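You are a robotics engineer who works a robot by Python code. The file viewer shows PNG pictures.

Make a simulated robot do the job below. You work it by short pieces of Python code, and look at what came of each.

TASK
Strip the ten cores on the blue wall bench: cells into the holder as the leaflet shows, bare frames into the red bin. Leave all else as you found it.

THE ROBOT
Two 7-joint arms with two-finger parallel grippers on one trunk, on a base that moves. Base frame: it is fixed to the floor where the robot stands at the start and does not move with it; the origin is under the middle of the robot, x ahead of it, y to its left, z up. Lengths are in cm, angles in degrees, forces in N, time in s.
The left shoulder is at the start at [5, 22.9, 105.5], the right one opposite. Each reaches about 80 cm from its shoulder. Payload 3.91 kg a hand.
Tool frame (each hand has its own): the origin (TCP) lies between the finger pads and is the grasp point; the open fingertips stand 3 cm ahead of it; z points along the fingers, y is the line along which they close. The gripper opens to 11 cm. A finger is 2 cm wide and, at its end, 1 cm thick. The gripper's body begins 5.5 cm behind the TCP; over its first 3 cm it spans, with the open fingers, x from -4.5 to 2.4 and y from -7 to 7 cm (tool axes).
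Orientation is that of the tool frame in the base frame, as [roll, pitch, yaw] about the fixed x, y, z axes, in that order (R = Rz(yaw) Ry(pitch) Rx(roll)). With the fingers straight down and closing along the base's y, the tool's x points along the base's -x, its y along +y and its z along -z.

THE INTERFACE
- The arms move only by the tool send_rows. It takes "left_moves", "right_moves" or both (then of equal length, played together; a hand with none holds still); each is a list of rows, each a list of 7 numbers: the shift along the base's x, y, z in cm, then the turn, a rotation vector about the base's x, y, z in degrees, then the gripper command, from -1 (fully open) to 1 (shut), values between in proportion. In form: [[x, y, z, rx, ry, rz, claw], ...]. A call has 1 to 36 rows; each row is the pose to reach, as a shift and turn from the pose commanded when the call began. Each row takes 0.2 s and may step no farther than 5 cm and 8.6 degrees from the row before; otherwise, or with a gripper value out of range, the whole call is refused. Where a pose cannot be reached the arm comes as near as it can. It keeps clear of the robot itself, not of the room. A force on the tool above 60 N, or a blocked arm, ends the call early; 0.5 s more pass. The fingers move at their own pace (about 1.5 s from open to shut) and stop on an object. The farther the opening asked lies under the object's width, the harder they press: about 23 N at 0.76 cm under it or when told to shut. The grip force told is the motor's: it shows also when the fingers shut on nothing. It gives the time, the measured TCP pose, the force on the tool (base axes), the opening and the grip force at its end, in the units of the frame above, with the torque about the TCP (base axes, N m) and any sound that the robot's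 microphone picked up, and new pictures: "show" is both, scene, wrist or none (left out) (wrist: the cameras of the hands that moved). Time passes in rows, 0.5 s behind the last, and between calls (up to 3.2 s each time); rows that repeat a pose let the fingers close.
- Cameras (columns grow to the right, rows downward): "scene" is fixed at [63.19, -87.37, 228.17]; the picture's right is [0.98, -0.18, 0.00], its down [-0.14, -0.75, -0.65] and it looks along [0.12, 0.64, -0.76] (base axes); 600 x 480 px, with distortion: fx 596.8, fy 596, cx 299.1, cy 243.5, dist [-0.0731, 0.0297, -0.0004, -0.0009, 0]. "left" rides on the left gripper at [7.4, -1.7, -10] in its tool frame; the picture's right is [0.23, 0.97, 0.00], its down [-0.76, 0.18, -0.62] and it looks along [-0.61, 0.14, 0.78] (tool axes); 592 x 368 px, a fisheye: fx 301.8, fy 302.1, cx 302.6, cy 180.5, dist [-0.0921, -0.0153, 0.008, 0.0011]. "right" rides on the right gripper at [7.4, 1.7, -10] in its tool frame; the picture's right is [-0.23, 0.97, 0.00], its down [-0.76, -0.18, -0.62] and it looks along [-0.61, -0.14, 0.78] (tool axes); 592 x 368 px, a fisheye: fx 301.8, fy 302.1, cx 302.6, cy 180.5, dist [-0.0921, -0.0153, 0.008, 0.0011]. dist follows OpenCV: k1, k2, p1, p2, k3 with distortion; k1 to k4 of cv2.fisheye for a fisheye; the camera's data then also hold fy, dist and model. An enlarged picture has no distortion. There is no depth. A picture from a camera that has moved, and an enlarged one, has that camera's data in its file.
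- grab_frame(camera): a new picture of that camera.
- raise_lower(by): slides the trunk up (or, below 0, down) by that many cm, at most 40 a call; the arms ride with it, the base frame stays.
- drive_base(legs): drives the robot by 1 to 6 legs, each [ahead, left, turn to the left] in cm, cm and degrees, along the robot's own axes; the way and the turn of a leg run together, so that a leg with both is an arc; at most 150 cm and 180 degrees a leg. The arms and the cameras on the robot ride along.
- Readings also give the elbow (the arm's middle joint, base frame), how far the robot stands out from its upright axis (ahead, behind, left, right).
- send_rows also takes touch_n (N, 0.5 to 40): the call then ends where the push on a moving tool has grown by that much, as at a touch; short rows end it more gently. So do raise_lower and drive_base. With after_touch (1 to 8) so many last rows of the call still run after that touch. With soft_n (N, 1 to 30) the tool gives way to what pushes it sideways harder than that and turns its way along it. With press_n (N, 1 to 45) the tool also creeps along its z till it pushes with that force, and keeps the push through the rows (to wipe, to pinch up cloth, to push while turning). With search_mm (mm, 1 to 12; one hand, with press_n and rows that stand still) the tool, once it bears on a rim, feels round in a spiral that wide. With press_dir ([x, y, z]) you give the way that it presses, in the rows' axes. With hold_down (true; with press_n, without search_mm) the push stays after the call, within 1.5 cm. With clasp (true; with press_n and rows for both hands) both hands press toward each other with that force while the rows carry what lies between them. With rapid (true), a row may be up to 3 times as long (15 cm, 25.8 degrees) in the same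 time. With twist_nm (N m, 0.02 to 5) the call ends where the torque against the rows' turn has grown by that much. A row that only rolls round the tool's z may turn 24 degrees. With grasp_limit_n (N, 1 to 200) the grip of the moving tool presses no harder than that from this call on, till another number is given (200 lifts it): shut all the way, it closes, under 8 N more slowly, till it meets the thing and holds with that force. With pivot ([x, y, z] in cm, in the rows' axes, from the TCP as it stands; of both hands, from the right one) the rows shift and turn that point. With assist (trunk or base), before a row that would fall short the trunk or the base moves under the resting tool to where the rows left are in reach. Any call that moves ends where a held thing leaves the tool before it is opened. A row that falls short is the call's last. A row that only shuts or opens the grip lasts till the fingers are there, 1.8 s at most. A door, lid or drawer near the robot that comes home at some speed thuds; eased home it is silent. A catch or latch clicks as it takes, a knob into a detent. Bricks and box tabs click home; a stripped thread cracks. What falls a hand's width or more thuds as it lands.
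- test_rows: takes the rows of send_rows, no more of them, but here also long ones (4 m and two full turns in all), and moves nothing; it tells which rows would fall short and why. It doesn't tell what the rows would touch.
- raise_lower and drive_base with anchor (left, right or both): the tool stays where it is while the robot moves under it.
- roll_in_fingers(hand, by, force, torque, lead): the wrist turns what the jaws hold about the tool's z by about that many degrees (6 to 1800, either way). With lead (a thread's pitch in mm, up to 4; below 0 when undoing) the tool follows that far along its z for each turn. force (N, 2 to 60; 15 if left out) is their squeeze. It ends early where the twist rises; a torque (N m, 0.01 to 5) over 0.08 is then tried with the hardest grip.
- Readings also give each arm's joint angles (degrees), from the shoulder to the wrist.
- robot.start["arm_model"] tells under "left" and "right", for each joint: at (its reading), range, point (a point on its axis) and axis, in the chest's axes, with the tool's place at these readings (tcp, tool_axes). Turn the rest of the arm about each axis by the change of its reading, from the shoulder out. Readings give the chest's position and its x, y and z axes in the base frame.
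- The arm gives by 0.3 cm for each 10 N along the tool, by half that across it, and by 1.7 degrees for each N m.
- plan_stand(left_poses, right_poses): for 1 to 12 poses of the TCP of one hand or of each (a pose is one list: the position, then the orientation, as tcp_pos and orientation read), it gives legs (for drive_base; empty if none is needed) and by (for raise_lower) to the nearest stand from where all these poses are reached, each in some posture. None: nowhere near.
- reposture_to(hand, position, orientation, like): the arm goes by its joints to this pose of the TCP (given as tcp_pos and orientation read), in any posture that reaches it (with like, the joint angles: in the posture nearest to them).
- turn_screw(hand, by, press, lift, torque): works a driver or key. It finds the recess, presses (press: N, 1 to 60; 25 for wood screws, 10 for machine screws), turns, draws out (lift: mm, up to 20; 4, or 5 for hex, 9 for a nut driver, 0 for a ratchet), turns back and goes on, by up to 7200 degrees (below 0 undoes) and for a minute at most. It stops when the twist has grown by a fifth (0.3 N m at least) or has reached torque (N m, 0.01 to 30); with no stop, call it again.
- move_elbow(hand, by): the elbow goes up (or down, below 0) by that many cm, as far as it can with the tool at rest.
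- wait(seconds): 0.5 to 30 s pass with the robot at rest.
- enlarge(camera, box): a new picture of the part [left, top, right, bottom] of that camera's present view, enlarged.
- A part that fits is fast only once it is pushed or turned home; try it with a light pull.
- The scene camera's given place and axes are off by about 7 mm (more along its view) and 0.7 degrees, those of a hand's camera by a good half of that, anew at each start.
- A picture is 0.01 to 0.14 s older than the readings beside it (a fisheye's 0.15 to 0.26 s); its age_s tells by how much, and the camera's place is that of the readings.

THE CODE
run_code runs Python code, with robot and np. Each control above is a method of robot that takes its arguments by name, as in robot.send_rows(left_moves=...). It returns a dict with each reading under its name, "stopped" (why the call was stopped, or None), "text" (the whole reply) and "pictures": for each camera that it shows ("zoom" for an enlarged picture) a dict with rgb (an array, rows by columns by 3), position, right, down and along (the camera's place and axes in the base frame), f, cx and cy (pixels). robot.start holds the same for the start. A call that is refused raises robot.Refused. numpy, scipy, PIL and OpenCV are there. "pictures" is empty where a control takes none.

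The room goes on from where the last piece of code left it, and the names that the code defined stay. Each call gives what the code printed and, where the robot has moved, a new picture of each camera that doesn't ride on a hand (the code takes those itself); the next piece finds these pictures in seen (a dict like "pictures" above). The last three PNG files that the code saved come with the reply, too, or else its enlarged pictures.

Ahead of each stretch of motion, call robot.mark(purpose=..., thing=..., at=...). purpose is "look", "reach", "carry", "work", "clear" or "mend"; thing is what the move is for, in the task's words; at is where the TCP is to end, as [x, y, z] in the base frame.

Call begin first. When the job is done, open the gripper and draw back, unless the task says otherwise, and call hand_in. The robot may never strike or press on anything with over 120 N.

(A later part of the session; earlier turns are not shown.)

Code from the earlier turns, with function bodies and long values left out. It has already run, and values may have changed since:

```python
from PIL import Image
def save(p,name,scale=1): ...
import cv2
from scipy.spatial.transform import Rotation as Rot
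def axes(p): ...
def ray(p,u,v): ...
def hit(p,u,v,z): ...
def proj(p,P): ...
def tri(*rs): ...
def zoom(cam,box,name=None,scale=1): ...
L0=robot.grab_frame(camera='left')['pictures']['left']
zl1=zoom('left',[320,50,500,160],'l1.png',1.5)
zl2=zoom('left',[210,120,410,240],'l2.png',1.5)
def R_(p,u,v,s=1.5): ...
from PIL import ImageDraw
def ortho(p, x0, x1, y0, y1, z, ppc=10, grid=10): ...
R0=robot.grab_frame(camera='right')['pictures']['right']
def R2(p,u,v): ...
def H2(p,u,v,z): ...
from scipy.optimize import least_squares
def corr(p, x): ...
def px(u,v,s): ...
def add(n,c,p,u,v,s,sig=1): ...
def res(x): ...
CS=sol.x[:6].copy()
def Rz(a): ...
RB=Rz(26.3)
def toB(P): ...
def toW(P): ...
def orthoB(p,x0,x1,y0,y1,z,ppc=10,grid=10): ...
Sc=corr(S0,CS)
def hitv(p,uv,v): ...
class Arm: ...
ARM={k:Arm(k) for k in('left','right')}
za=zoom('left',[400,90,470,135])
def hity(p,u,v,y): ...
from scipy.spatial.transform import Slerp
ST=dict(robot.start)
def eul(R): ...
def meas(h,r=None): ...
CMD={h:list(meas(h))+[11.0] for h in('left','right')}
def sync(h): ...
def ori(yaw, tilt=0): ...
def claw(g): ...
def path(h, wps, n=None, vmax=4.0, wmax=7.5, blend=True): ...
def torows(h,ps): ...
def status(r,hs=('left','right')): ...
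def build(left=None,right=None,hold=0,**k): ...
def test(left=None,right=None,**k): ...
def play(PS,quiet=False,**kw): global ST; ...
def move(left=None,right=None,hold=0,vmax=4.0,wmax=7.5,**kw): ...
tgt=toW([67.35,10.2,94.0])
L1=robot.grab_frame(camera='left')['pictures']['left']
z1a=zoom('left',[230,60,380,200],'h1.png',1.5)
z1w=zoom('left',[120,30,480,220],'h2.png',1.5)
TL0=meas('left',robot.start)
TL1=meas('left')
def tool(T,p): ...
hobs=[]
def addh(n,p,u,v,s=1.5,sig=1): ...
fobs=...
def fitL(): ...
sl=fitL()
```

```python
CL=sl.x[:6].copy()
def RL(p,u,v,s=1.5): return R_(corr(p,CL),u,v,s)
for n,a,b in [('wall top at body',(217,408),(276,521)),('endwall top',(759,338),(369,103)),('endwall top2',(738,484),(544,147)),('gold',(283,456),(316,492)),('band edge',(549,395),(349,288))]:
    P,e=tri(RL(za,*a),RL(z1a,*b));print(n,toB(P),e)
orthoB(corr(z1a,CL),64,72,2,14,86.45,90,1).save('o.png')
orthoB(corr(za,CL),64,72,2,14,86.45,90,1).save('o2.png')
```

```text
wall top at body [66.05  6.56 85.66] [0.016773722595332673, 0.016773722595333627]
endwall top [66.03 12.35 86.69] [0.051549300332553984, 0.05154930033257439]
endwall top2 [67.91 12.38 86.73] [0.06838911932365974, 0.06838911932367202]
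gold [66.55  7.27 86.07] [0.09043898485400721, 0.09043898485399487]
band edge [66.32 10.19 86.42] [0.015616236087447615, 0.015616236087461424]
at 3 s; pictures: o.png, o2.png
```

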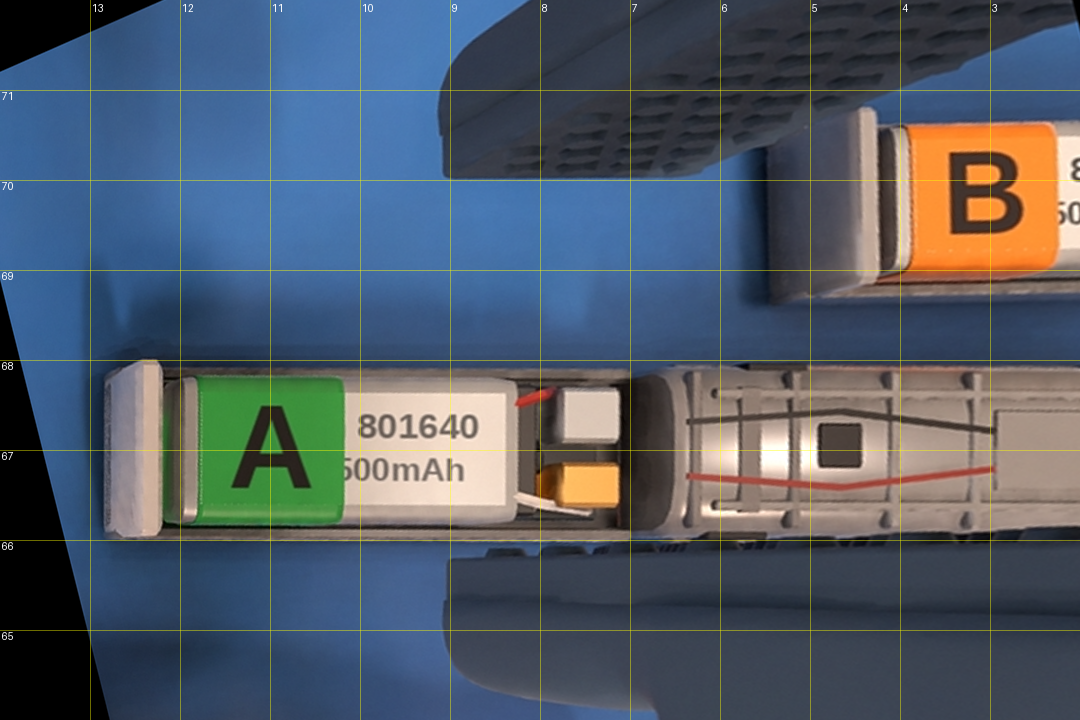

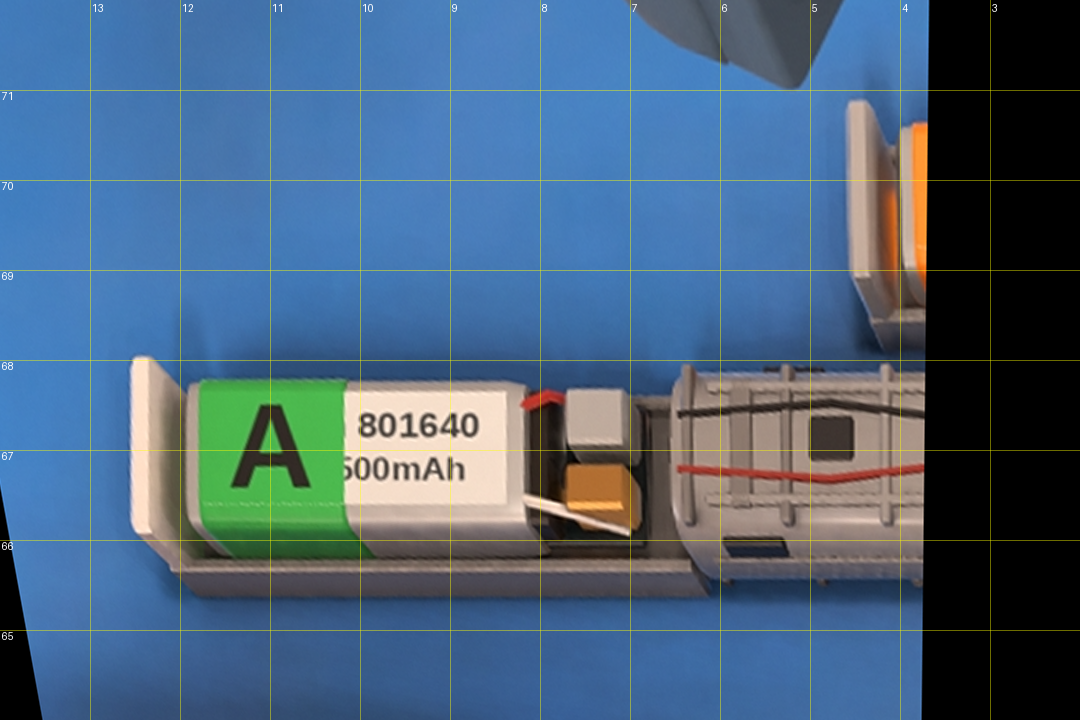

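```python
g=toW([67.02,10.0,88.92])
robot.mark(purpose='reach',thing='cell A of the nearest core',at=list(map(float,g)))
move(left=[(toW([67.02,10.0,91]),ori(90),2.6),(g,None,None)],vmax=2.0)
def grip(h,gap,limit=None,**kw):
    p,R,_=CMD[h]
    if limit: kw['grasp_limit_n']=limit
    return play({h:[(p,R,gap)]},**kw)
r=grip('left',0,18)
print(r['text'])
z2a=zoom('left',[230,90,380,230],'h1.png',1.5)
```

```text
t 3.8 stopped: None
left tcpB [67.01  9.8  88.93] xB [-0.  1.  0.] zB [-0.01  0.   -1.  ] gap 2.65 gf 0.1 FB [ 0.45 -0.45  0.2 ] TB [-0.01  0.02 -0.01] 
   elbowB [ 43.75  28.84 106.5 ] q [92.2, 49.6, -89.3, 66.5, 90.3, -93.0, -46.6]
t 4.7 stopped: None
left tcpB [67.01  9.81 88.93] xB [-0.  1.  0.] zB [-0.  0. -1.] gap 1.56 gf 18.3 FB [ 0.45 -0.22  0.7 ] TB [-0.01  0.03  0.01] 
   elbowB [ 43.75  28.84 106.5 ] q [92.2, 49.6, -89.3, 66.5, 90.3, -93.0, -46.6]
time_s: 4.7
left_tcp_pos: [55.73, 38.49, 88.93]
left_orientation: [-179.8, -0.2, 116.5]
left_wrist_force: [0.5, 0.0, 0.7]
left_mean force: [0.02, 0.0, -0.24]
left_wrist_torque: [-0.02, 0.02, 0.01]
left_finger_gap: 1.56
left_gripper_force: 18.3
left_joint angles: [92.2, 49.6, -89.3, 66.5, 90.3, -93.0, -46.6]
left_elbow: [26.44, 45.24, 106.5]
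right_tcp_pos: [39.53, -13.01, 100.76]
right_orientation: [179.9, 0.0, 180.0]
right_wrist_force: [0.1, -0.3, 1.1]
right_mean force: [0.05, -0.15, 0.0]
right_wrist_torque: [0.0, 0.03, 0.02]
right_finger_gap: 11.0
right_gripper_force: 0.1
right_joint angles: [91.1, 34.9, -64.5, 109.4, -79.8, 114.2, -103.1]
right_elbow: [31.3, -39.15, 106.97]
left joints allow a turn about the tool's z of: [120.0, -220.0]
trunk travel left (down, up): [-27.5, 22.8]
robot x, y, heading: [0.1, 0.05, 0.2]
stands out: [61.9, 29.5, 51.1, 46.0]
chest position: [0.05, 0.05, 105.69]
chest axes: [[1.0, 0.0, 0.0], [0.0, 1.0, 0.0], [0.0, 0.0, 1.0]]
at 5 s; pictures: scene, h1.png
```

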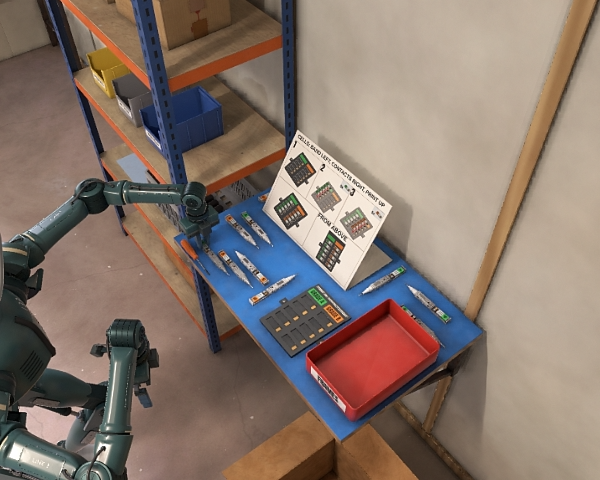

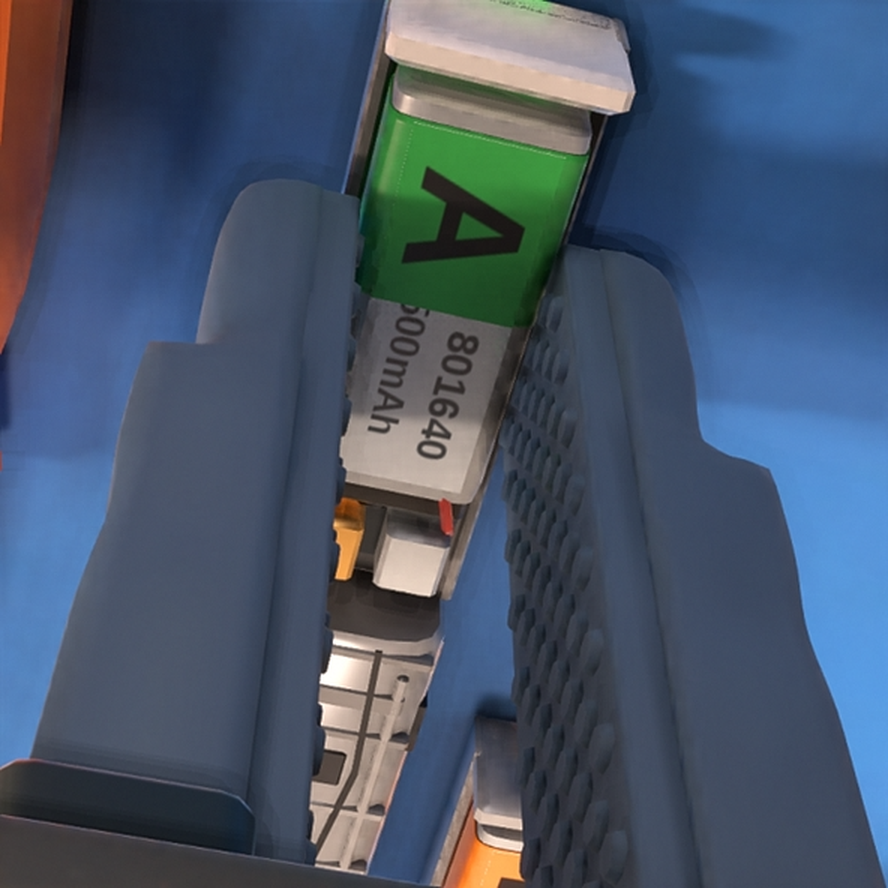

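```python
TL2=meas('left')
up=CMD['left'][0]+[0,0,3]
robot.mark(purpose='work',thing='lift cell A out of its frame',at=list(map(float,up)))
r=move(left=[(up,None,None)],vmax=1.0)
z3a=zoom('left',[230,90,380,230],'h1.png',1.5)
zoom('scene',[180,215,260,285],'h2.png',1.5);
```

```text
t 6.1 stopped: None
left tcpB [66.93  9.81 92.05] xB [-0.  1.  0.] zB [-0.  0. -1.] gap 1.56 gf 18.3 FB [-0.49 -0.76 -0.2 ] TB [0.02 0.01 0.  ] 
   elbowB [ 43.51  28.9  107.66] q [94.9, 49.5, -88.0, 66.2, 90.5, -96.8, -46.6]
at 6 s; pictures: scene, h1.png, h2.png
```

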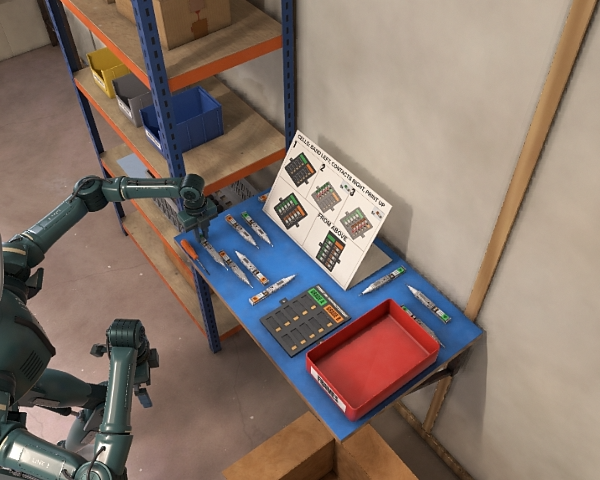

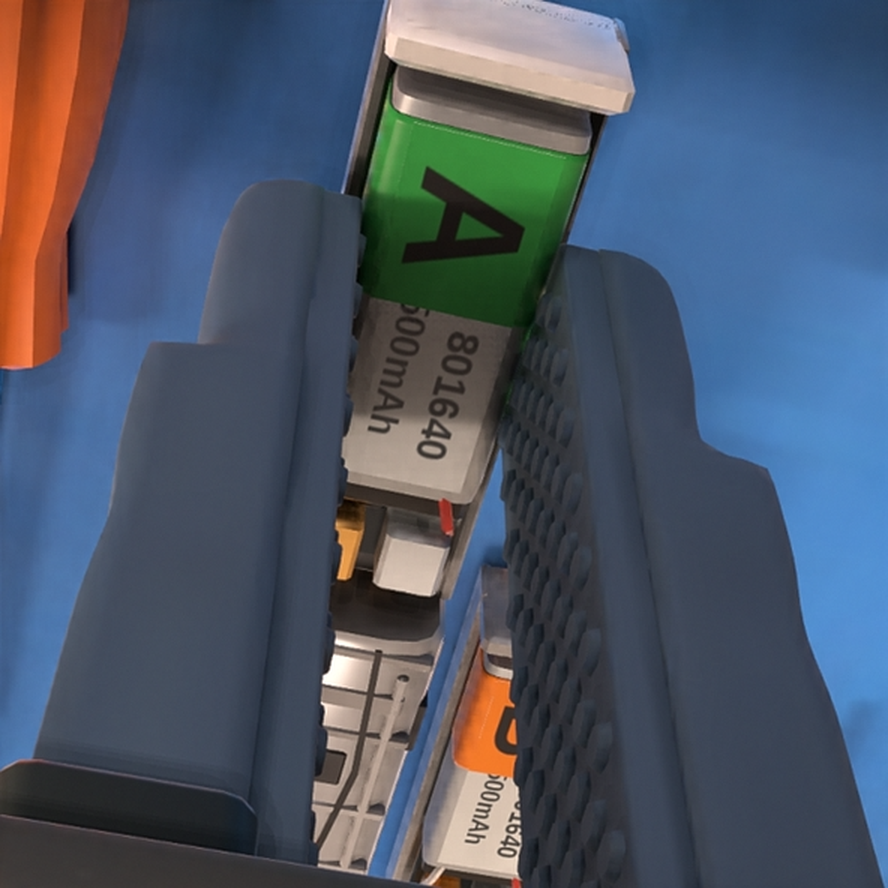

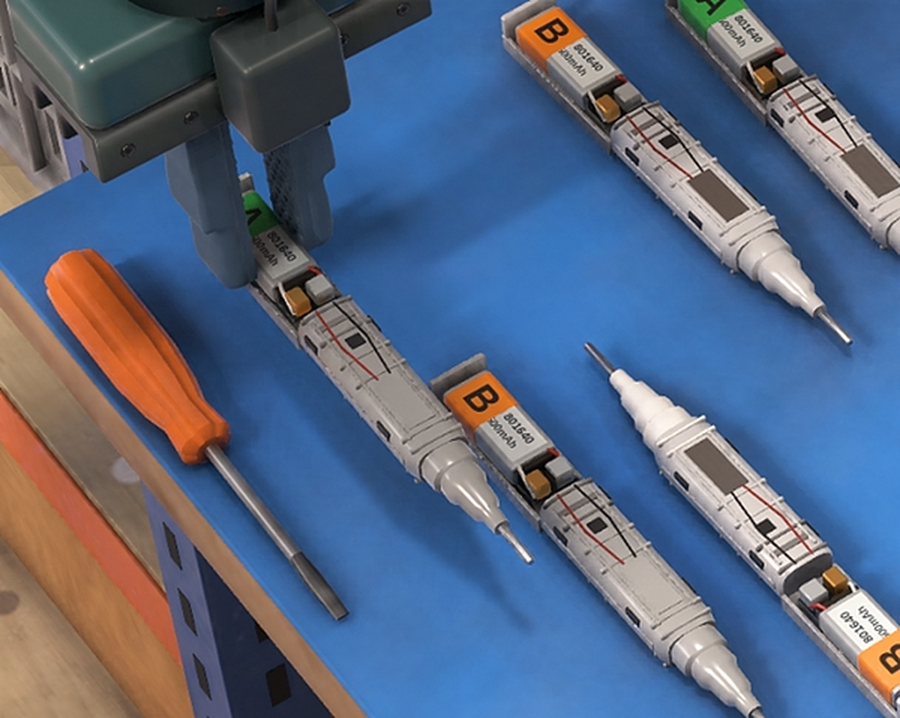

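```python
L3=robot.grab_frame(camera='left')['pictures']['left']
wl3=zoom('left',[0,0,160,150],'h1.png',1.5)
zhs=zoom('scene',[150,155,240,265],'h2.png',1.5)
def ikswivel(side,pos,R,base,head,zc,sw,q_init=None,flip=-1):
    # pos,R in bench frame; base (u,v), head deg in bench frame; returns q, joint points in bench frame
    a=ARM[side];Rb=Rz(head);o=np.array([base[0],base[1],zc])
    p=Rb.T@(np.array(pos)-o);Rl=Rb.T@R
    S=a.pt[1];W=p-19*Rl[:,2];d=np.linalg.norm(W-S)
    if d>60.8: return None
    n=(W-S)/d;x=(31.07**2-30.07**2+d*d)/(2*d);r=np.sqrt(31.07**2-x*x)
    dn=np.array([0,0,-1.]);dn-=n*(dn@n);dn/=np.linalg.norm(dn);out=np.cross(dn,n)*(-1 if side=='left' else 1)
    E=S+n*x+r*(np.cos(np.radians(sw))*dn+np.sin(np.radians(sw))*out)
    def f(q):
        t,Rt,P=a.fk(q);return np.r_[t-p,Rot.from_matrix(Rt@Rl.T).as_rotvec()*20,(P[3]-E)*.3]
    q0=q_init if q_init is not None else [70,20,-sw,60,sw*-flip if flip<0 else -80,90*flip,0]
    s=least_squares(f,q0,xtol=1e-4,ftol=1e-4)
    q=(s.x+180)%360-180
    P=a.fk(q)[2]@Rb.T+o
    return q,P,float(np.min(np.minimum(q-a.rng[:,0],a.rng[:,1]-q)[[0,1,2,4,5,6]])),s.cost
def oriB(yaw,tilt=0): return RB.T@ori(yaw,tilt)
print(ikswivel('left',toB(meas('left')[0]),oriB(90),(0,0),-26.3,105.6,90))
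```

```text
(array([ 97.62,  49.5 , -92.64,  66.29,  93.26, -94.88, -46.9 ]), array([[ 11.78,  12.54, 105.6 ],
       [ 14.63,  18.31, 105.6 ],
       [ 23.13,  22.  , 106.4 ],
       [ 43.75,  28.77, 108.38],
       [ 52.08,  23.69, 109.31],
       [ 66.93,   9.8 , 111.05],
       [ 66.93,   9.8 , 105.55]]), 20.12051383555719, np.float64(5.627806734167427e-07))
at 6 s; pictures: h1.png, h2.png
```

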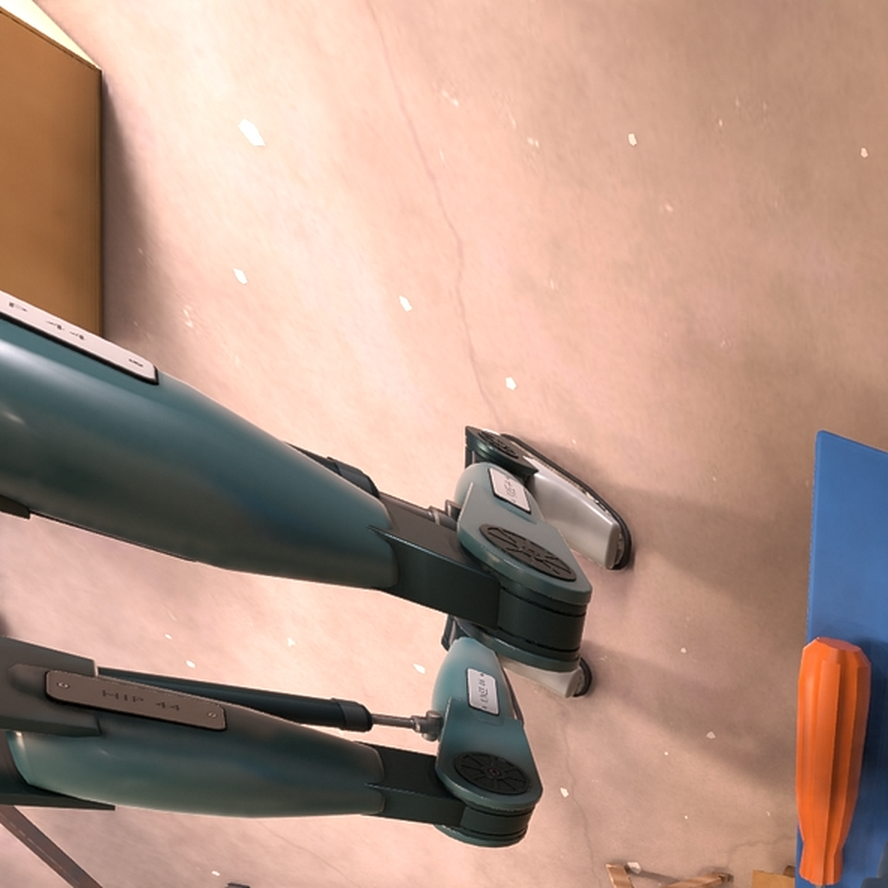

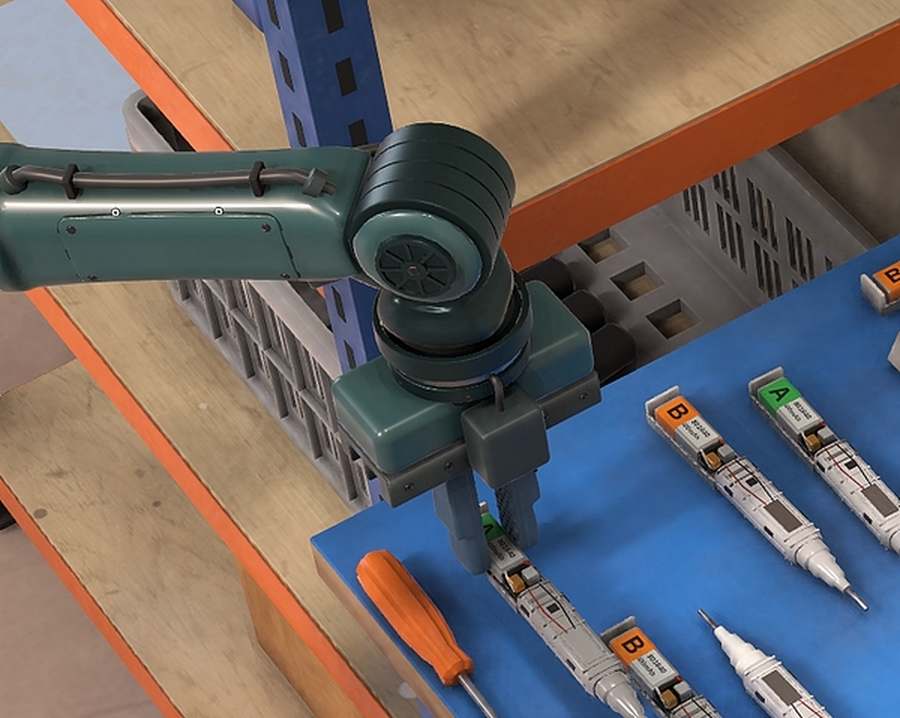

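```python
wl3c=corr(wl3,CL)
print('r knee hub inner',*tri(R_(wl3c,492,773),R_(corr(wleft,CL),333,30)))
for n,q,y in [('l knee hub',(530,550),18),('l knee front',(590,600),18),('l ankle',(500,445),17),('r knee hub',(492,773),-11.5),('r knee front',(540,790),-11.5),('r shin mid front',(512,690),-13)]:
    print(n,hity(wl3c,*q,y))
print('toe',hit(wl3c,*px(628,555,1.5),1),hit(wl3c,*px(590,680,1.5),1),'heel/outer',hit(wl3c,*px(560,465,1.5),1))
def segdist_post(A,B):
    t=np.linspace(0,1,30)[:,None];P=A+(B-A)*t
    du=np.maximum(0,np.maximum(68.5-P[:,0],P[:,0]-73));dv=np.maximum(0,np.maximum(24.2-P[:,1],P[:,1]-28.7))
    return np.hypot(du,dv).min()
def report(base,head,zc):
    print('--- base',base,'head',head,'zc',zc)
    for n,pos,yaw,sws in [('pA5',(80.5,-26.5,89),90,(50,90)),('pB5',(80.5,-34,89),90,(50,90)),('pB1',(68,-34,89),90,(50,90)),('B3',(79.6,13.4,89),90,(30,50,70)),('A2',(84.5,11.3,89),90,(30,50,70)),('B5',(95,16.5,89),180,(30,50,70)),('B2',(74,-10.5,89),-90,(50,)),('B4',(70.5,-16.7,89),180,(50,))]:
        for sw in sws:
            r=ikswivel('left',pos,oriB(yaw),base,head,zc,sw)
            if r is None: print(n,'far');break
            q,P,m,c=r;print(n,sw,'q',q.round(0),'margin %.0f'%m,'elbow',P[3].round(0),'post %.1f'%(segdist_post(P[3],P[5])-3.5))
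report((24,-18),-20,115)
```

```text
r knee hub inner [18.04 -8.39 43.68] [0.36585346728951423, 0.36585346728951507]
l knee hub [14.12 18.   38.75]
l knee front [20.79 18.   39.73]
l ankle [-6.25 17.   13.07]
r knee hub [ 15.66 -11.5   40.19]
r knee front [ 20.41 -11.5   38.25]
r shin mid front [  3.31 -13.    17.95]
toe [ 5.45 12.73  1.  ] [  5.49 -12.2    1.  ] heel/outer [-6.26 17.02  1.  ]
--- base (24, -18) head -20 zc 115
pA5 50 q [  62.   14.  -52.   68.   52. -105.  -30.] margin 10 elbow [ 64.  -2. 102.] post 23.0
pA5 90 q [ 83.  21. -92.  68.  86. -84. -22.] margin 31 elbow [ 67.   0. 111.] post 20.4
pB5 50 q [ 68.   1. -55.  49.  50. -99. -32.] margin 16 elbow [ 64.  -9. 104.] post 30.5
pB5 90 q [ 84.   5. -92.  49.  87. -84. -26.] margin 28 elbow [ 66.  -8. 111.] post 28.8
pB1 50 q [  58.    6.  -59.   83.   53. -109.   -8.] margin 6 elbow [62. -6. 99.] post 27.1
pB1 90 q [ 84.  12. -94.  83.  84. -84.   2.] margin 31 elbow [ 67.  -4. 111.] post 24.9
B3 30 q [  22.   39.   13.   92.   35. -121.  -80.] margin -6 elbow [53. 17. 94.] post 5.7
B3 50 q [  20.   54.    0.   92.   54. -111.  -68.] margin 4 elbow [53. 22. 98.] post 3.2
B3 70 q [ 24.  68. -18.  92.  70. -98. -61.] margin 17 elbow [ 53.  26. 104.] post 1.5
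A2 30 q [  33.   39.    3.   80.   34. -117.  -80.] margin -2 elbow [57. 15. 96.] post 7.1
A2 50 q [  35.   51.  -14.   80.   53. -108.  -70.] margin 7 elbow [ 57.  20. 100.] post 4.1
A2 70 q [ 45.  63. -38.  80.  69. -96. -63.] margin 19 elbow [ 57.  23. 105.] post 2.1
B5 30 q [ 70.  38. -18.  21.  30. -93.  -9.] margin 22 elbow [ 65.  11. 108.] post 8.1
B5 50 q [ 72.  41. -40.  21.  50. -90.  -6.] margin 25 elbow [ 65.  12. 109.] post 7.4
B5 70 q [ 76.  43. -62.  21.  69. -87.  -4.] margin 28 elbow [ 65.  13. 110.] post 7.0
B2 50 q [  40.   38.  -35.  106.   56. -114.  151.] margin 1 elbow [59. 13. 97.] post 11.1
B4 50 q [  44.   32.  -44.  107.   56. -115.   72.] margin 0 elbow [60.  9. 97.] post 13.5
at 6 s; pictures: none, as the robot has not moved
```

```python
zt=zoom('scene',[0,250,150,450],'h1.png',1.5)
ztc=corr(zt,CS)
im=Image.fromarray(zt['rgb']).resize((900,int(zt['rgb'].shape[0]*1.5)),Image.LANCZOS);d=ImageDraw.Draw(im)
for x in range(-20,31,10):
    q=proj(ztc,[(x,0,z) for z in(40,120)])*1.5;d.line([tuple(a) for a in q],fill='yellow');d.text(tuple(q[0]),str(x))
for z in range(40,121,10):
    q=proj(ztc,[(x,0,z) for x in(-20,30)])*1.5;d.line([tuple(a) for a in q],fill='yellow');d.text(tuple(q[1]),str(z))
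im.save('h1.png')
def rollB(yaw,tilt,roll): return Rot.from_rotvec(np.radians(roll)*(Rz(yaw)@[1,0,0])).as_matrix()@oriB(yaw,tilt)
def repN(base,head,zc):
    print('--- base',base,'head',head,'zc',zc)
    for n,pos in [('pA5',(80.5,-26.5,89)),('pA3',(74.3,-26.5,89)),('pA2',(71.1,-26.5,89))]:
        r=ikswivel('left',pos,oriB(90),base,head,zc,90)
        if r is None: print(n,'far');continue
        q,P,m,c=r;print(n,'q',q.round(0),'margin %.0f'%m,'elbow',P[3].round(0),'post %.1f'%(segdist_post(P[3],P[5])-3.5))
    for n,tip,R in [('A3',(100,-34.3,86),oriB(0,-45)),('A4',(108,-46,86),rollB(-90,-35,12)),('A5',(101,-54,85.7),oriB(90,-25)),('stat',(80,-34,98),oriB(90,-35)),('bin',(80,-52,88),oriB(0,-35))]:
        for sw in (70,):
            r=ikswivel('right',np.array(tip)-3*R[:,2],R,base,head,zc,sw,q_init=[70,30,-70,70,-80,80,-60])
            if r is None: print(n,'far');continue
            q,P,m,c=r;print(n,'q',q.round(0),'margin %.0f'%m,'elbow',P[3].round(0),'wrist',P[5].round(0),'c%.2f'%c)
repN((48,-9.5),-3,113)
repN((44,-9),-10,113)
```

```text
--- base (48, -9.5) head -3 zc 113
pA5 q [ 85. -12. -95.  85.  86. -86.  10.] margin 11 elbow [ 84.   3. 110.] post 19.9
pA3 q [ 85. -14. -96.  94.  85. -86.  21.] margin 9 elbow [ 83.   2. 110.] post 20.8
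pA2 q [ 85. -16. -96.  97.  85. -86.  27.] margin 7 elbow [ 83.   1. 110.] post 21.6
A3 q [  42.   53.  -56.  118. -153.   70.   57.] margin 11 elbow [ 65. -57.  99.] wrist [ 84. -34. 102.] c0.00
A4 q [  68.   28.  -68.   66. -148.  100.  120.] margin 15 elbow [ 77. -47. 103.] wrist [104. -33. 104.] c0.00
A5 q [  70.   47.  -59.   42.  -87.   95. -101.] margin 20 elbow [ 72. -55. 106.] wrist [101. -63. 106.] c0.00
stat q [ 30.  73. -16. 125. -67.  87. -48.] margin 28 elbow [ 57. -62. 106.] wrist [ 80. -47. 116.] c0.00
bin q [ 133.  127. -134.  138. -121.   69.   15.] margin 13 elbow [ 38. -58. 100.] wrist [ 67. -52. 106.] c0.00
--- base (44, -9) head -10 zc 113
pA5 q [ 85.  -4. -94.  83.  86. -86.   8.] margin 19 elbow [ 82.   3. 110.] post 19.3
pA3 q [ 86.  -6. -95.  93.  85. -86.  19.] margin 17 elbow [ 82.   2. 110.] post 20.1
pA2 q [ 85.  -7. -95.  97.  85. -86.  25.] margin 16 elbow [ 82.   2. 110.] post 20.8
A3 q [  56.   40.  -66.  103. -149.   65.   52.] margin 15 elbow [ 62. -55. 100.] wrist [ 84. -34. 102.] c0.00
A4 q [  76.    5.  -72.   29. -148.   85.  110.] margin 16 elbow [ 75. -38. 106.] wrist [104. -33. 104.] c0.00
A5 far
stat q [ 62.  61. -49. 111. -69.  88. -51.] margin 27 elbow [ 55. -61. 106.] wrist [ 80. -47. 116.] c0.00
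bin q [ 166.  114. -168.  127. -123.   69.   21.] margin -21 elbow [ 39. -60. 100.] wrist [ 67. -52. 106.] c0.00
at 6 s; pictures: h1.png
```

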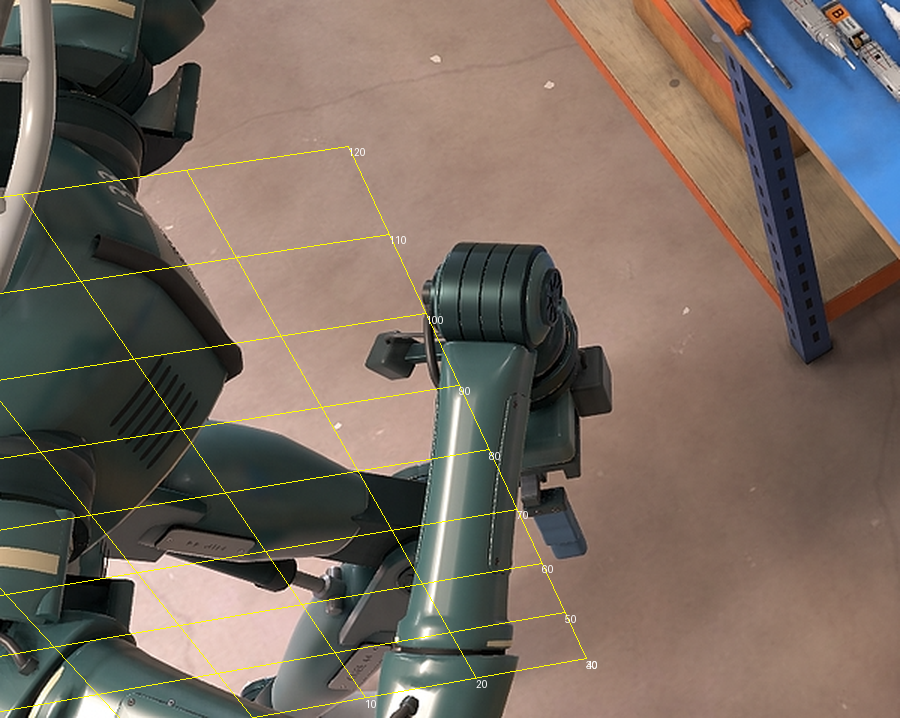

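```python
TL3=meas('left')
def orthoT(p,T,x0,x1,y0,y1,z,ppc=80,grid=1):
    # plane z in the tool frame; picture: left=+x, up=+y
    H=int((y1-y0)*ppc);W=int((x1-x0)*ppc)
    X=x1-(np.arange(W)+.5)/ppc;Y=y1-(np.arange(H)+.5)/ppc
    XX,YY=np.meshgrid(X,Y)
    uv=proj(p,T[0]+np.c_[XX.ravel(),YY.ravel(),np.full(XX.size,z)]@T[1].T).astype(np.float32)
    im=Image.fromarray(cv2.remap(p['rgb'],uv[:,0].reshape(H,W),uv[:,1].reshape(H,W),cv2.INTER_CUBIC));d=ImageDraw.Draw(im,'RGBA')
    if grid:
        for x in np.arange(np.ceil(x0),x1,grid): d.line([((x1-x)*ppc,0),((x1-x)*ppc,H)],fill=(255,255,0,110));d.text(((x1-x)*ppc+2,2),'%g'%x)
        for y in np.arange(np.ceil(y0),y1,grid): d.line([(0,(y1-y)*ppc),(W,(y1-y)*ppc)],fill=(255,255,0,110));d.text((2,(y1-y)*ppc),'%g'%y)
    return im
orthoT(corr(z3a,CL),TL3,-7,4,-3,3,2.48,90).save('o.png')
# letter points seen before the grasp, as they lie in the picture at the grasp
for n,q in (('apex',(521,240)),('footL',(428,166)),('footR',(402,262))):
    print(n,toB(hit(corr(z2a,CL),*px(*q,1.5),86.45)))
robot.mark(purpose='carry',thing='first A core, toward the holder',at=list(map(float,TL3[0]+[0,0,8])))
r=robot.raise_lower(by=8);ST=r;status(r)
for h in CMD: CMD[h][0]=CMD[h][0]+[0,0,8]
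print(r['stands out'],r['chest position'])
```

```text
apex [67.45 11.01 86.45]
footL [66.55 11.46 86.45]
footR [66.55 10.57 86.45]
t 7.6 stopped: None
left tcpB [66.76  9.82 99.8 ] xB [-0.    1.    0.01] zB [-0.    0.01 -1.  ] gap 1.56 gf 18.4 FB [-0.67  0.44 -0.8 ] TB [-0.03 -0.03  0.03] 
   elbowB [ 44.01  28.69 115.92] q [97.0, 49.5, -91.3, 66.3, 92.5, -95.8, -46.5]
right tcpB [ 29.62 -29.25 108.53] xB [-0.9   0.44  0.  ] zB [-0. -0. -1.] gap 11.0 gf 0.1 FB [-0.18 -0.36  0.2 ] TB [ 0.04  0.02 -0.01] 
   elbowB [ 10.56 -49.21 114.92] q [91.8, 34.9, -64.7, 109.2, -79.3, 114.2, -103.1]
[61.7, 29.5, 51.1, 45.9] [-0.14, -0.04, 113.2]
at 8 s; pictures: scene, o.png
```

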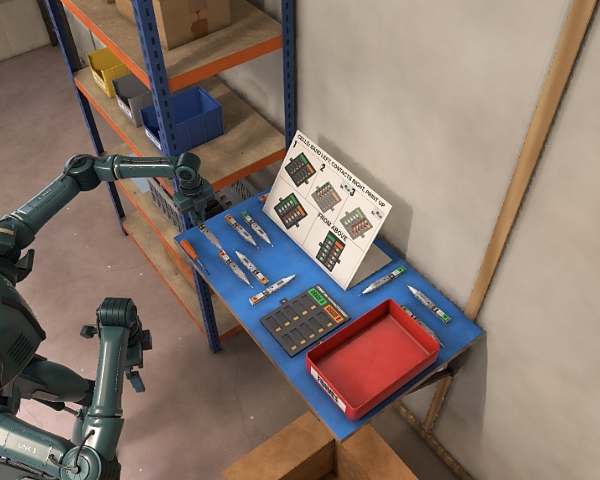

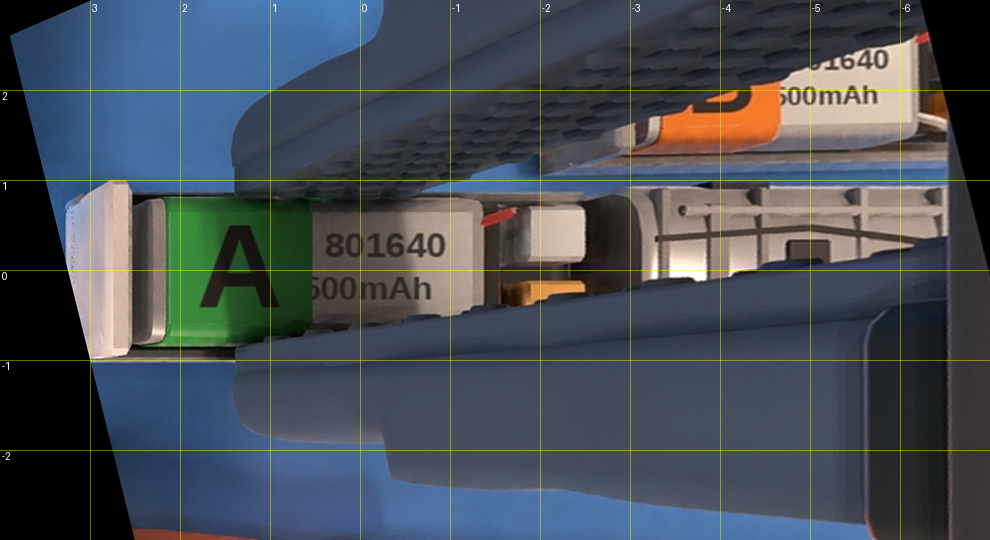

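```python
for p,T in((L0,TL0),(z1a,TL1),(z2a,TL2),(z3a,TL3)):
    print(T[1].T@(p['position']-T[0]),(axes(p)@T[1]).round(4).ravel().tolist())
print(toB(z2a['position']),toB(z3a['position']))
def relpose(posB,RBn,base,head):
    Rb=Rz(head);return Rb.T@(np.array(posB,float)-[base[0],base[1],0]),Rb.T@RBn
N=((48,-9.5),-3)
STAT=np.array([78,-26,97.])
def frame_grip(L,RL,D=4.6,t=45,over=1.6,back=0):
    # right-hand pose for the frame held by the left hand at (L,RL)
    c=L+RL@np.array([-D,0,3.07]);R=RL@Rot.from_euler('y',t,degrees=True).as_matrix()
    return c+R[:,2]*(over-3-back),R
print(frame_grip(STAT,oriB(90)))
lp,lR=relpose(STAT,oriB(90),*N);rp,rR=relpose(*frame_grip(STAT,oriB(90),back=7),*N)
print(lp,rp)
test(left=[(lp,lR,None)],right=[(rp,rR,4.0)]);
```

```text
[  7.27  -1.75 -10.19] [0.2302, 0.9732, 0.0006, -0.7608, 0.1802, -0.6235, -0.6068, 0.1431, 0.7819]
[  7.35  -1.76 -10.2 ] [0.2268, 0.974, -0.001, -0.7627, 0.177, -0.6219, -0.6056, 0.1418, 0.7831]
[  7.35  -1.77 -10.26] [0.229, 0.9735, -0.0008, -0.7623, 0.1788, -0.622, -0.6053, 0.143, 0.783]
[  7.43  -1.72 -10.16] [0.2294, 0.9733, -0.0018, -0.7629, 0.1787, -0.6213, -0.6044, 0.1439, 0.7836]
[65.26 17.12 99.22] [ 65.23  17.21 102.23]
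(array([ 78.  , -31.59,  94.92]), array([[ 0.  ,  1.  ,  0.  ],
       [ 0.71, -0.  ,  0.71],
       [ 0.71,  0.  , -0.71]]))
[ 30.82 -14.91  97.  ] [ 31.37 -25.43  99.87]
17 rows: every row is in reach
at 8 s; pictures: scene
```

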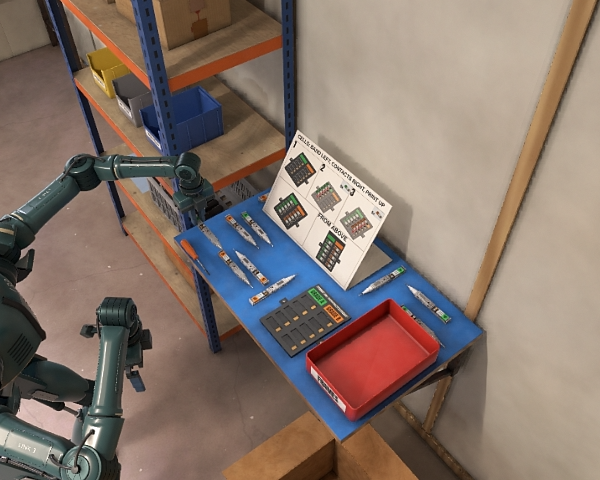

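```python
robot.mark(purpose='carry',thing='first A core, to the working place above the holder',at=list(map(float,toW(STAT))))
move(left=[(lp,lR,None)],right=[(rp,rR,4.0)]);
def basepose(r=None):
    x,y,h=(r or ST)['robot x, y, heading'];return toB([x,y,0])[:2],h-26.3
def leg_to(uv,head):
    b,h=basepose();th=head-h
    d=Rz(h+th/2).T@np.r_[np.array(uv)-b,0]
    k=1 if abs(th)<1e-3 else np.radians(th)/(2*np.sin(np.radians(th)/2))
    return [float(d[0]*k),float(d[1]*k),float(th)]
def drive(legs,**kw):
    global ST
    r=robot.drive_base(legs=legs,**kw);ST=r
    for h in CMD: sync(h)
    status(r);print('base',basepose(),r['stands out'],r['chest position']);return r
print(leg_to((22,-8),-3),ST['stands out'])
```

```text
t 11.9 stopped: None
left tcpB [ 20.72 -27.    97.02] xB [ 0.39  0.92 -0.  ] zB [ 0. -0. -1.] gap 1.56 gf 18.0 FB [-0.32  0.49 -1.3 ] TB [0.02 0.01 0.03] 
   elbowB [ 37.73  -2.4  115.85] q [94.6, -11.6, -89.2, 90.6, 94.4, -89.7, 15.3]
right tcpB [ 16.79 -36.8   99.65] xB [0.28 0.65 0.71] zB [ 0.28  0.65 -0.71] gap 4.02 gf 0.2 FB [ 1.03  0.27 -0.3 ] TB [-0.03  0.   -0.04] 
   elbowB [-18.72 -51.14 113.78] q [73.2, 92.1, -74.2, 125.6, -49.1, 68.0, -68.1]
[23.353995187334807, -2.260351002745311, 23.1] [40.4, 29.5, 29.5, 60.1]
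at 12 s; pictures: scene
```

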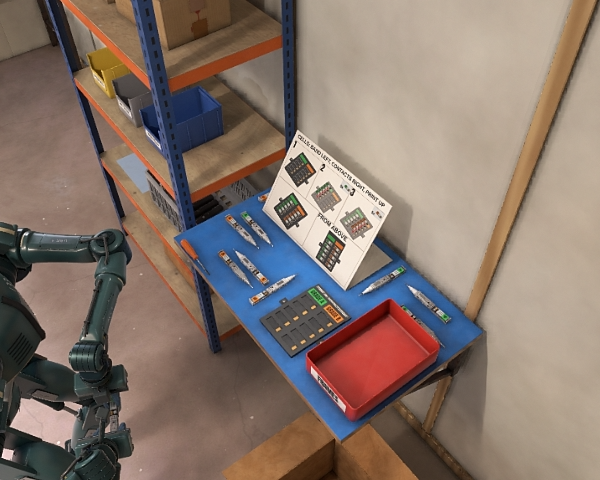

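```python
robot.mark(purpose='carry',thing='first A core, stepping up to the bench',at=list(map(float,toW(STAT))))
r=drive([leg_to((20,-8),-3)]);print(r['text'])
zz=zoom('scene',[60,300,340,480],'h1.png',1.5)
```

```text
t 18.4 stopped: None
left tcpB [ 49.63 -23.97  96.92] xB [-0.02  1.   -0.  ] zB [-0. -0. -1.] gap 1.56 gf 18.4 FB [ 0.22 -0.22 -0.8 ] TB [ 0.02  0.04 -0.02] 
   elbowB [ 55.11   5.6  115.86] q [94.6, -11.6, -89.2, 90.6, 94.4, -89.7, 15.3]
right tcpB [ 50.11 -34.56  99.69] xB [-0.01  0.71  0.71] zB [-0.01  0.71 -0.71] gap 4.02 gf 0.1 FB [-0.09 -0.85 -0.3 ] TB [-0.01  0.06  0.  ] 
   elbowB [ 23.56 -61.91 113.94] q [73.2, 92.0, -74.2, 125.5, -49.1, 68.0, -68.1]
base (array([19.88, -7.84]), -2.400000000000002) [40.5, 29.5, 29.5, 60.1] [21.27, 1.84, 113.48]
time_s: 18.4
left_tcp_pos: [55.11, 0.5, 96.92]
left_orientation: [-179.9, 0.1, 117.2]
left_wrist_force: [0.3, -0.1, -0.8]
left_wrist_torque: [0.0, 0.05, -0.02]
left_finger_gap: 1.56
left_gripper_force: 18.4
left_joint angles: [94.6, -11.6, -89.2, 90.6, 94.4, -89.7, 15.3]
left_elbow: [46.92, 29.44, 115.86]
right_tcp_pos: [60.24, -8.78, 99.69]
right_orientation: [-179.9, -45.0, 117.0]
right_wrist_force: [0.3, -0.8, -0.3]
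right_wrist_torque: [-0.04, 0.05, 0.0]
right_finger_gap: 4.02
right_gripper_force: 0.1
right_joint angles: [73.2, 92.0, -74.2, 125.5, -49.1, 68.0, -68.1]
right_elbow: [48.55, -45.06, 113.94]
trunk travel left (down, up): [-35.5, 14.8]
robot x, y, heading: [21.3, 1.78, 23.9]
stands out: [40.5, 29.5, 29.5, 60.1]
chest position: [21.27, 1.84, 113.48]
chest axes: [[0.9133, 0.4073, -0.0006], [-0.4073, 0.9133, -0.0005], [0.0004, 0.0007, 1.0]]
at 19 s; pictures: scene, h1.png
```

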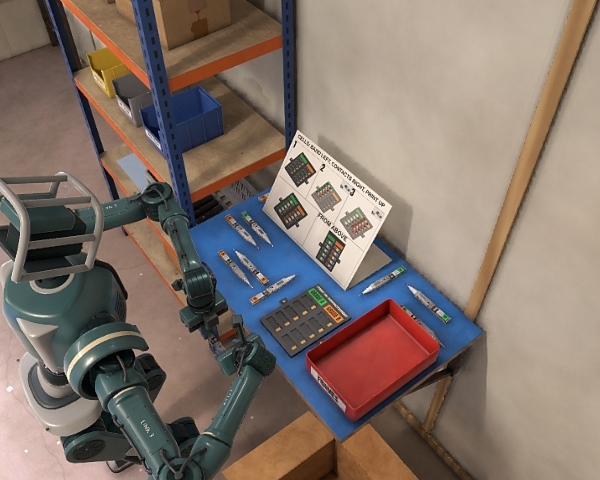

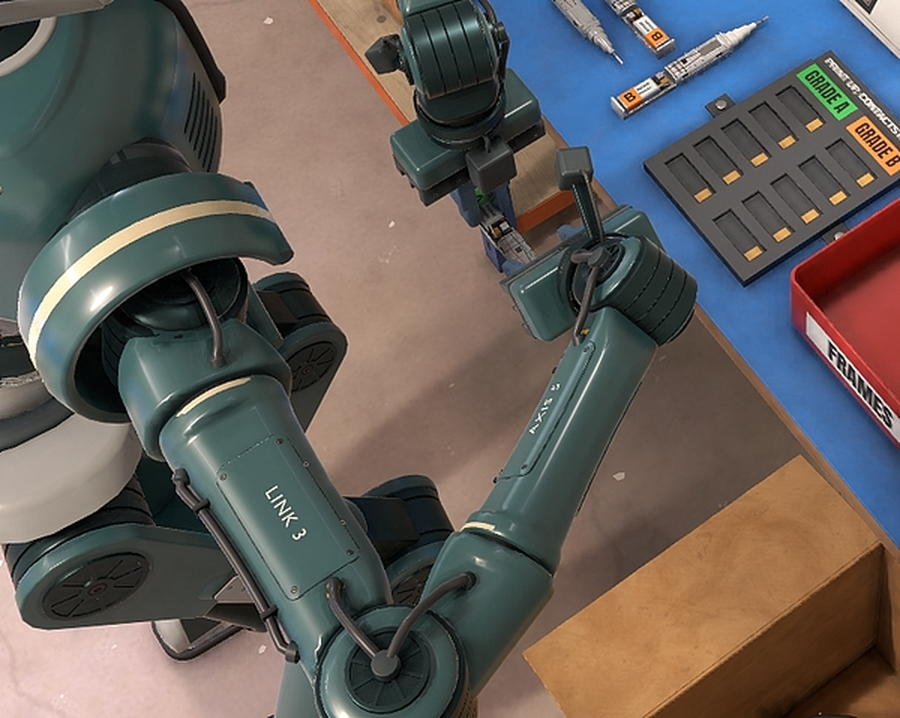

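```python
def pose6(posB,RBn): return [*map(float,toW(posB)),*map(float,eul(RB@RBn))]
R5=oriB(90,-25);p5=pose6(np.array((101,-54,85.7))-3*R5[:,2],R5)
R4=rollB(-90,-35,12);p4=pose6(np.array((108,-46,86))-3*R4[:,2],R4)
for kw in (dict(right_poses=[p5]),dict(right_poses=[p4]),dict(right_poses=[p4,p5],left_poses=[pose6((77,-26.5,89),oriB(90))]),dict(right_poses=[pose6((80,-70,100),oriB(90))])):
    r=robot.plan_stand(**kw);print(r['text'])
zw=zoom('right',[60,0,540,40],'h1.png',1.5)
zw2=zoom('left',[60,0,540,40],'h2.png',1.5)
```

```text
legs: None
by: None
legs: [[15.0, 7.5, 0.0], [0.0, 0.0, 60.0]]
by: -10.0
legs: None
by: None
legs: None
by: None
at 19 s; pictures: scene, h1.png, h2.png
```

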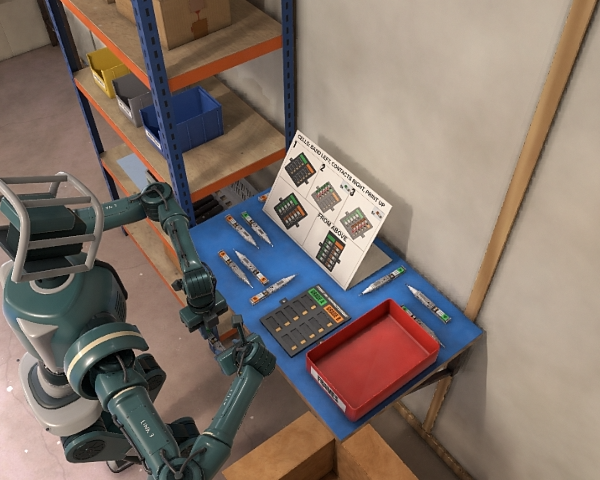

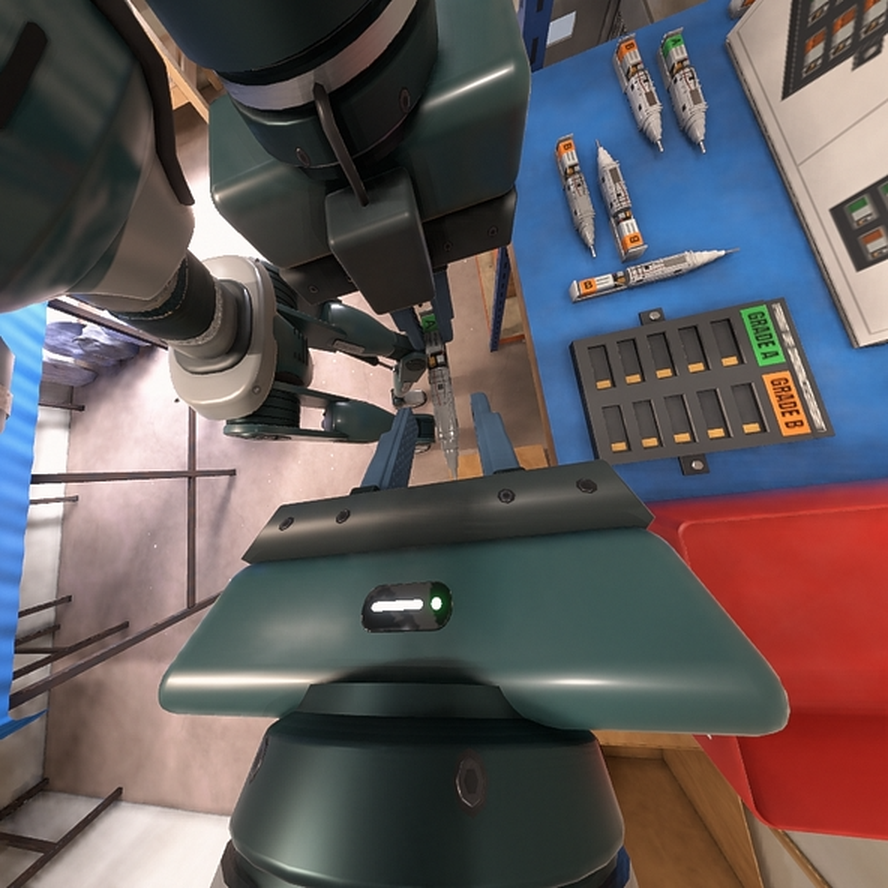

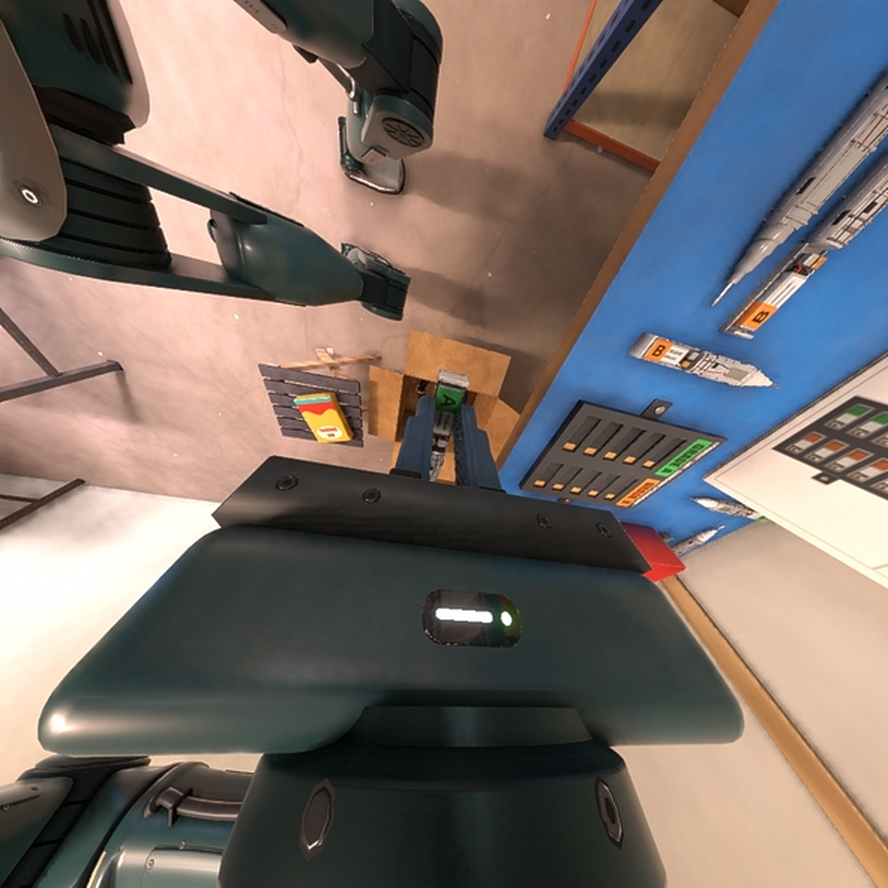

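```python
Sx=corr(robot.grab_frame(camera='scene')['pictures']['scene'],CS)
b,h=basepose()
for n,q,zs in [('pelvis rear',(19,365),(80,90)),('hip rear',(61,440),(70,80)),('back',(5,310),(105,115))]:
    print(n,[Rz(h).T@(toB(hit(Sx,*q,z))-np.r_[b,0]) for z in zs])
zw2c=corr(zw2,CL)
print('knee',[toB(hit(zw2c,*px(402,320,1.5),z)) for z in(38,44)],'flap',toB(hit(zw2c,*px(411,330,1.5),27)),toB(hit(zw2c,*px(511,357,1.5),27)))
print('flap tri',[ (toB(P),e) for P,e in [tri(R_(zw2c,411,330),R2(R0,640,85),R2(Sc,445,945)),tri(R_(zw2c,511,357),R2(R0,778,260),R2(Sc,618,823))]])
print('post',toB(hit(zw2c,*px(546,133,1.5),0)),toB(hit(zw2c,*px(556,139,1.5),0)))
```

```text
pelvis rear [array([-16.27,  15.3 ,  80.  ]), array([-15.01,   7.63,  90.  ])]
hip rear [array([-15.2 ,  -6.92,  70.  ]), array([-14.09, -12.7 ,  80.  ])]
back [array([-11.18,  13.75, 105.  ]), array([-10.07,   4.64, 115.  ])]
knee [array([ 37.9 , -28.82,  38.  ]), array([ 38.77, -27.77,  44.  ])] flap [ 39.69 -32.94  27.  ] [ 76.77 -32.51  27.  ]
flap tri [(array([ 40.04, -32.36,  27.64]), [0.5218733858848362, 0.6759942432320218, 0.34495487647497086]), (array([ 77.03, -32.1 ,  26.7 ]), [0.5000777969631304, 0.5525714707708113, 0.19982323722532988])]
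post [68.19 23.88  0.  ] [71.7  23.68  0.  ]
at 19 s; pictures: none, as the robot has not moved
```

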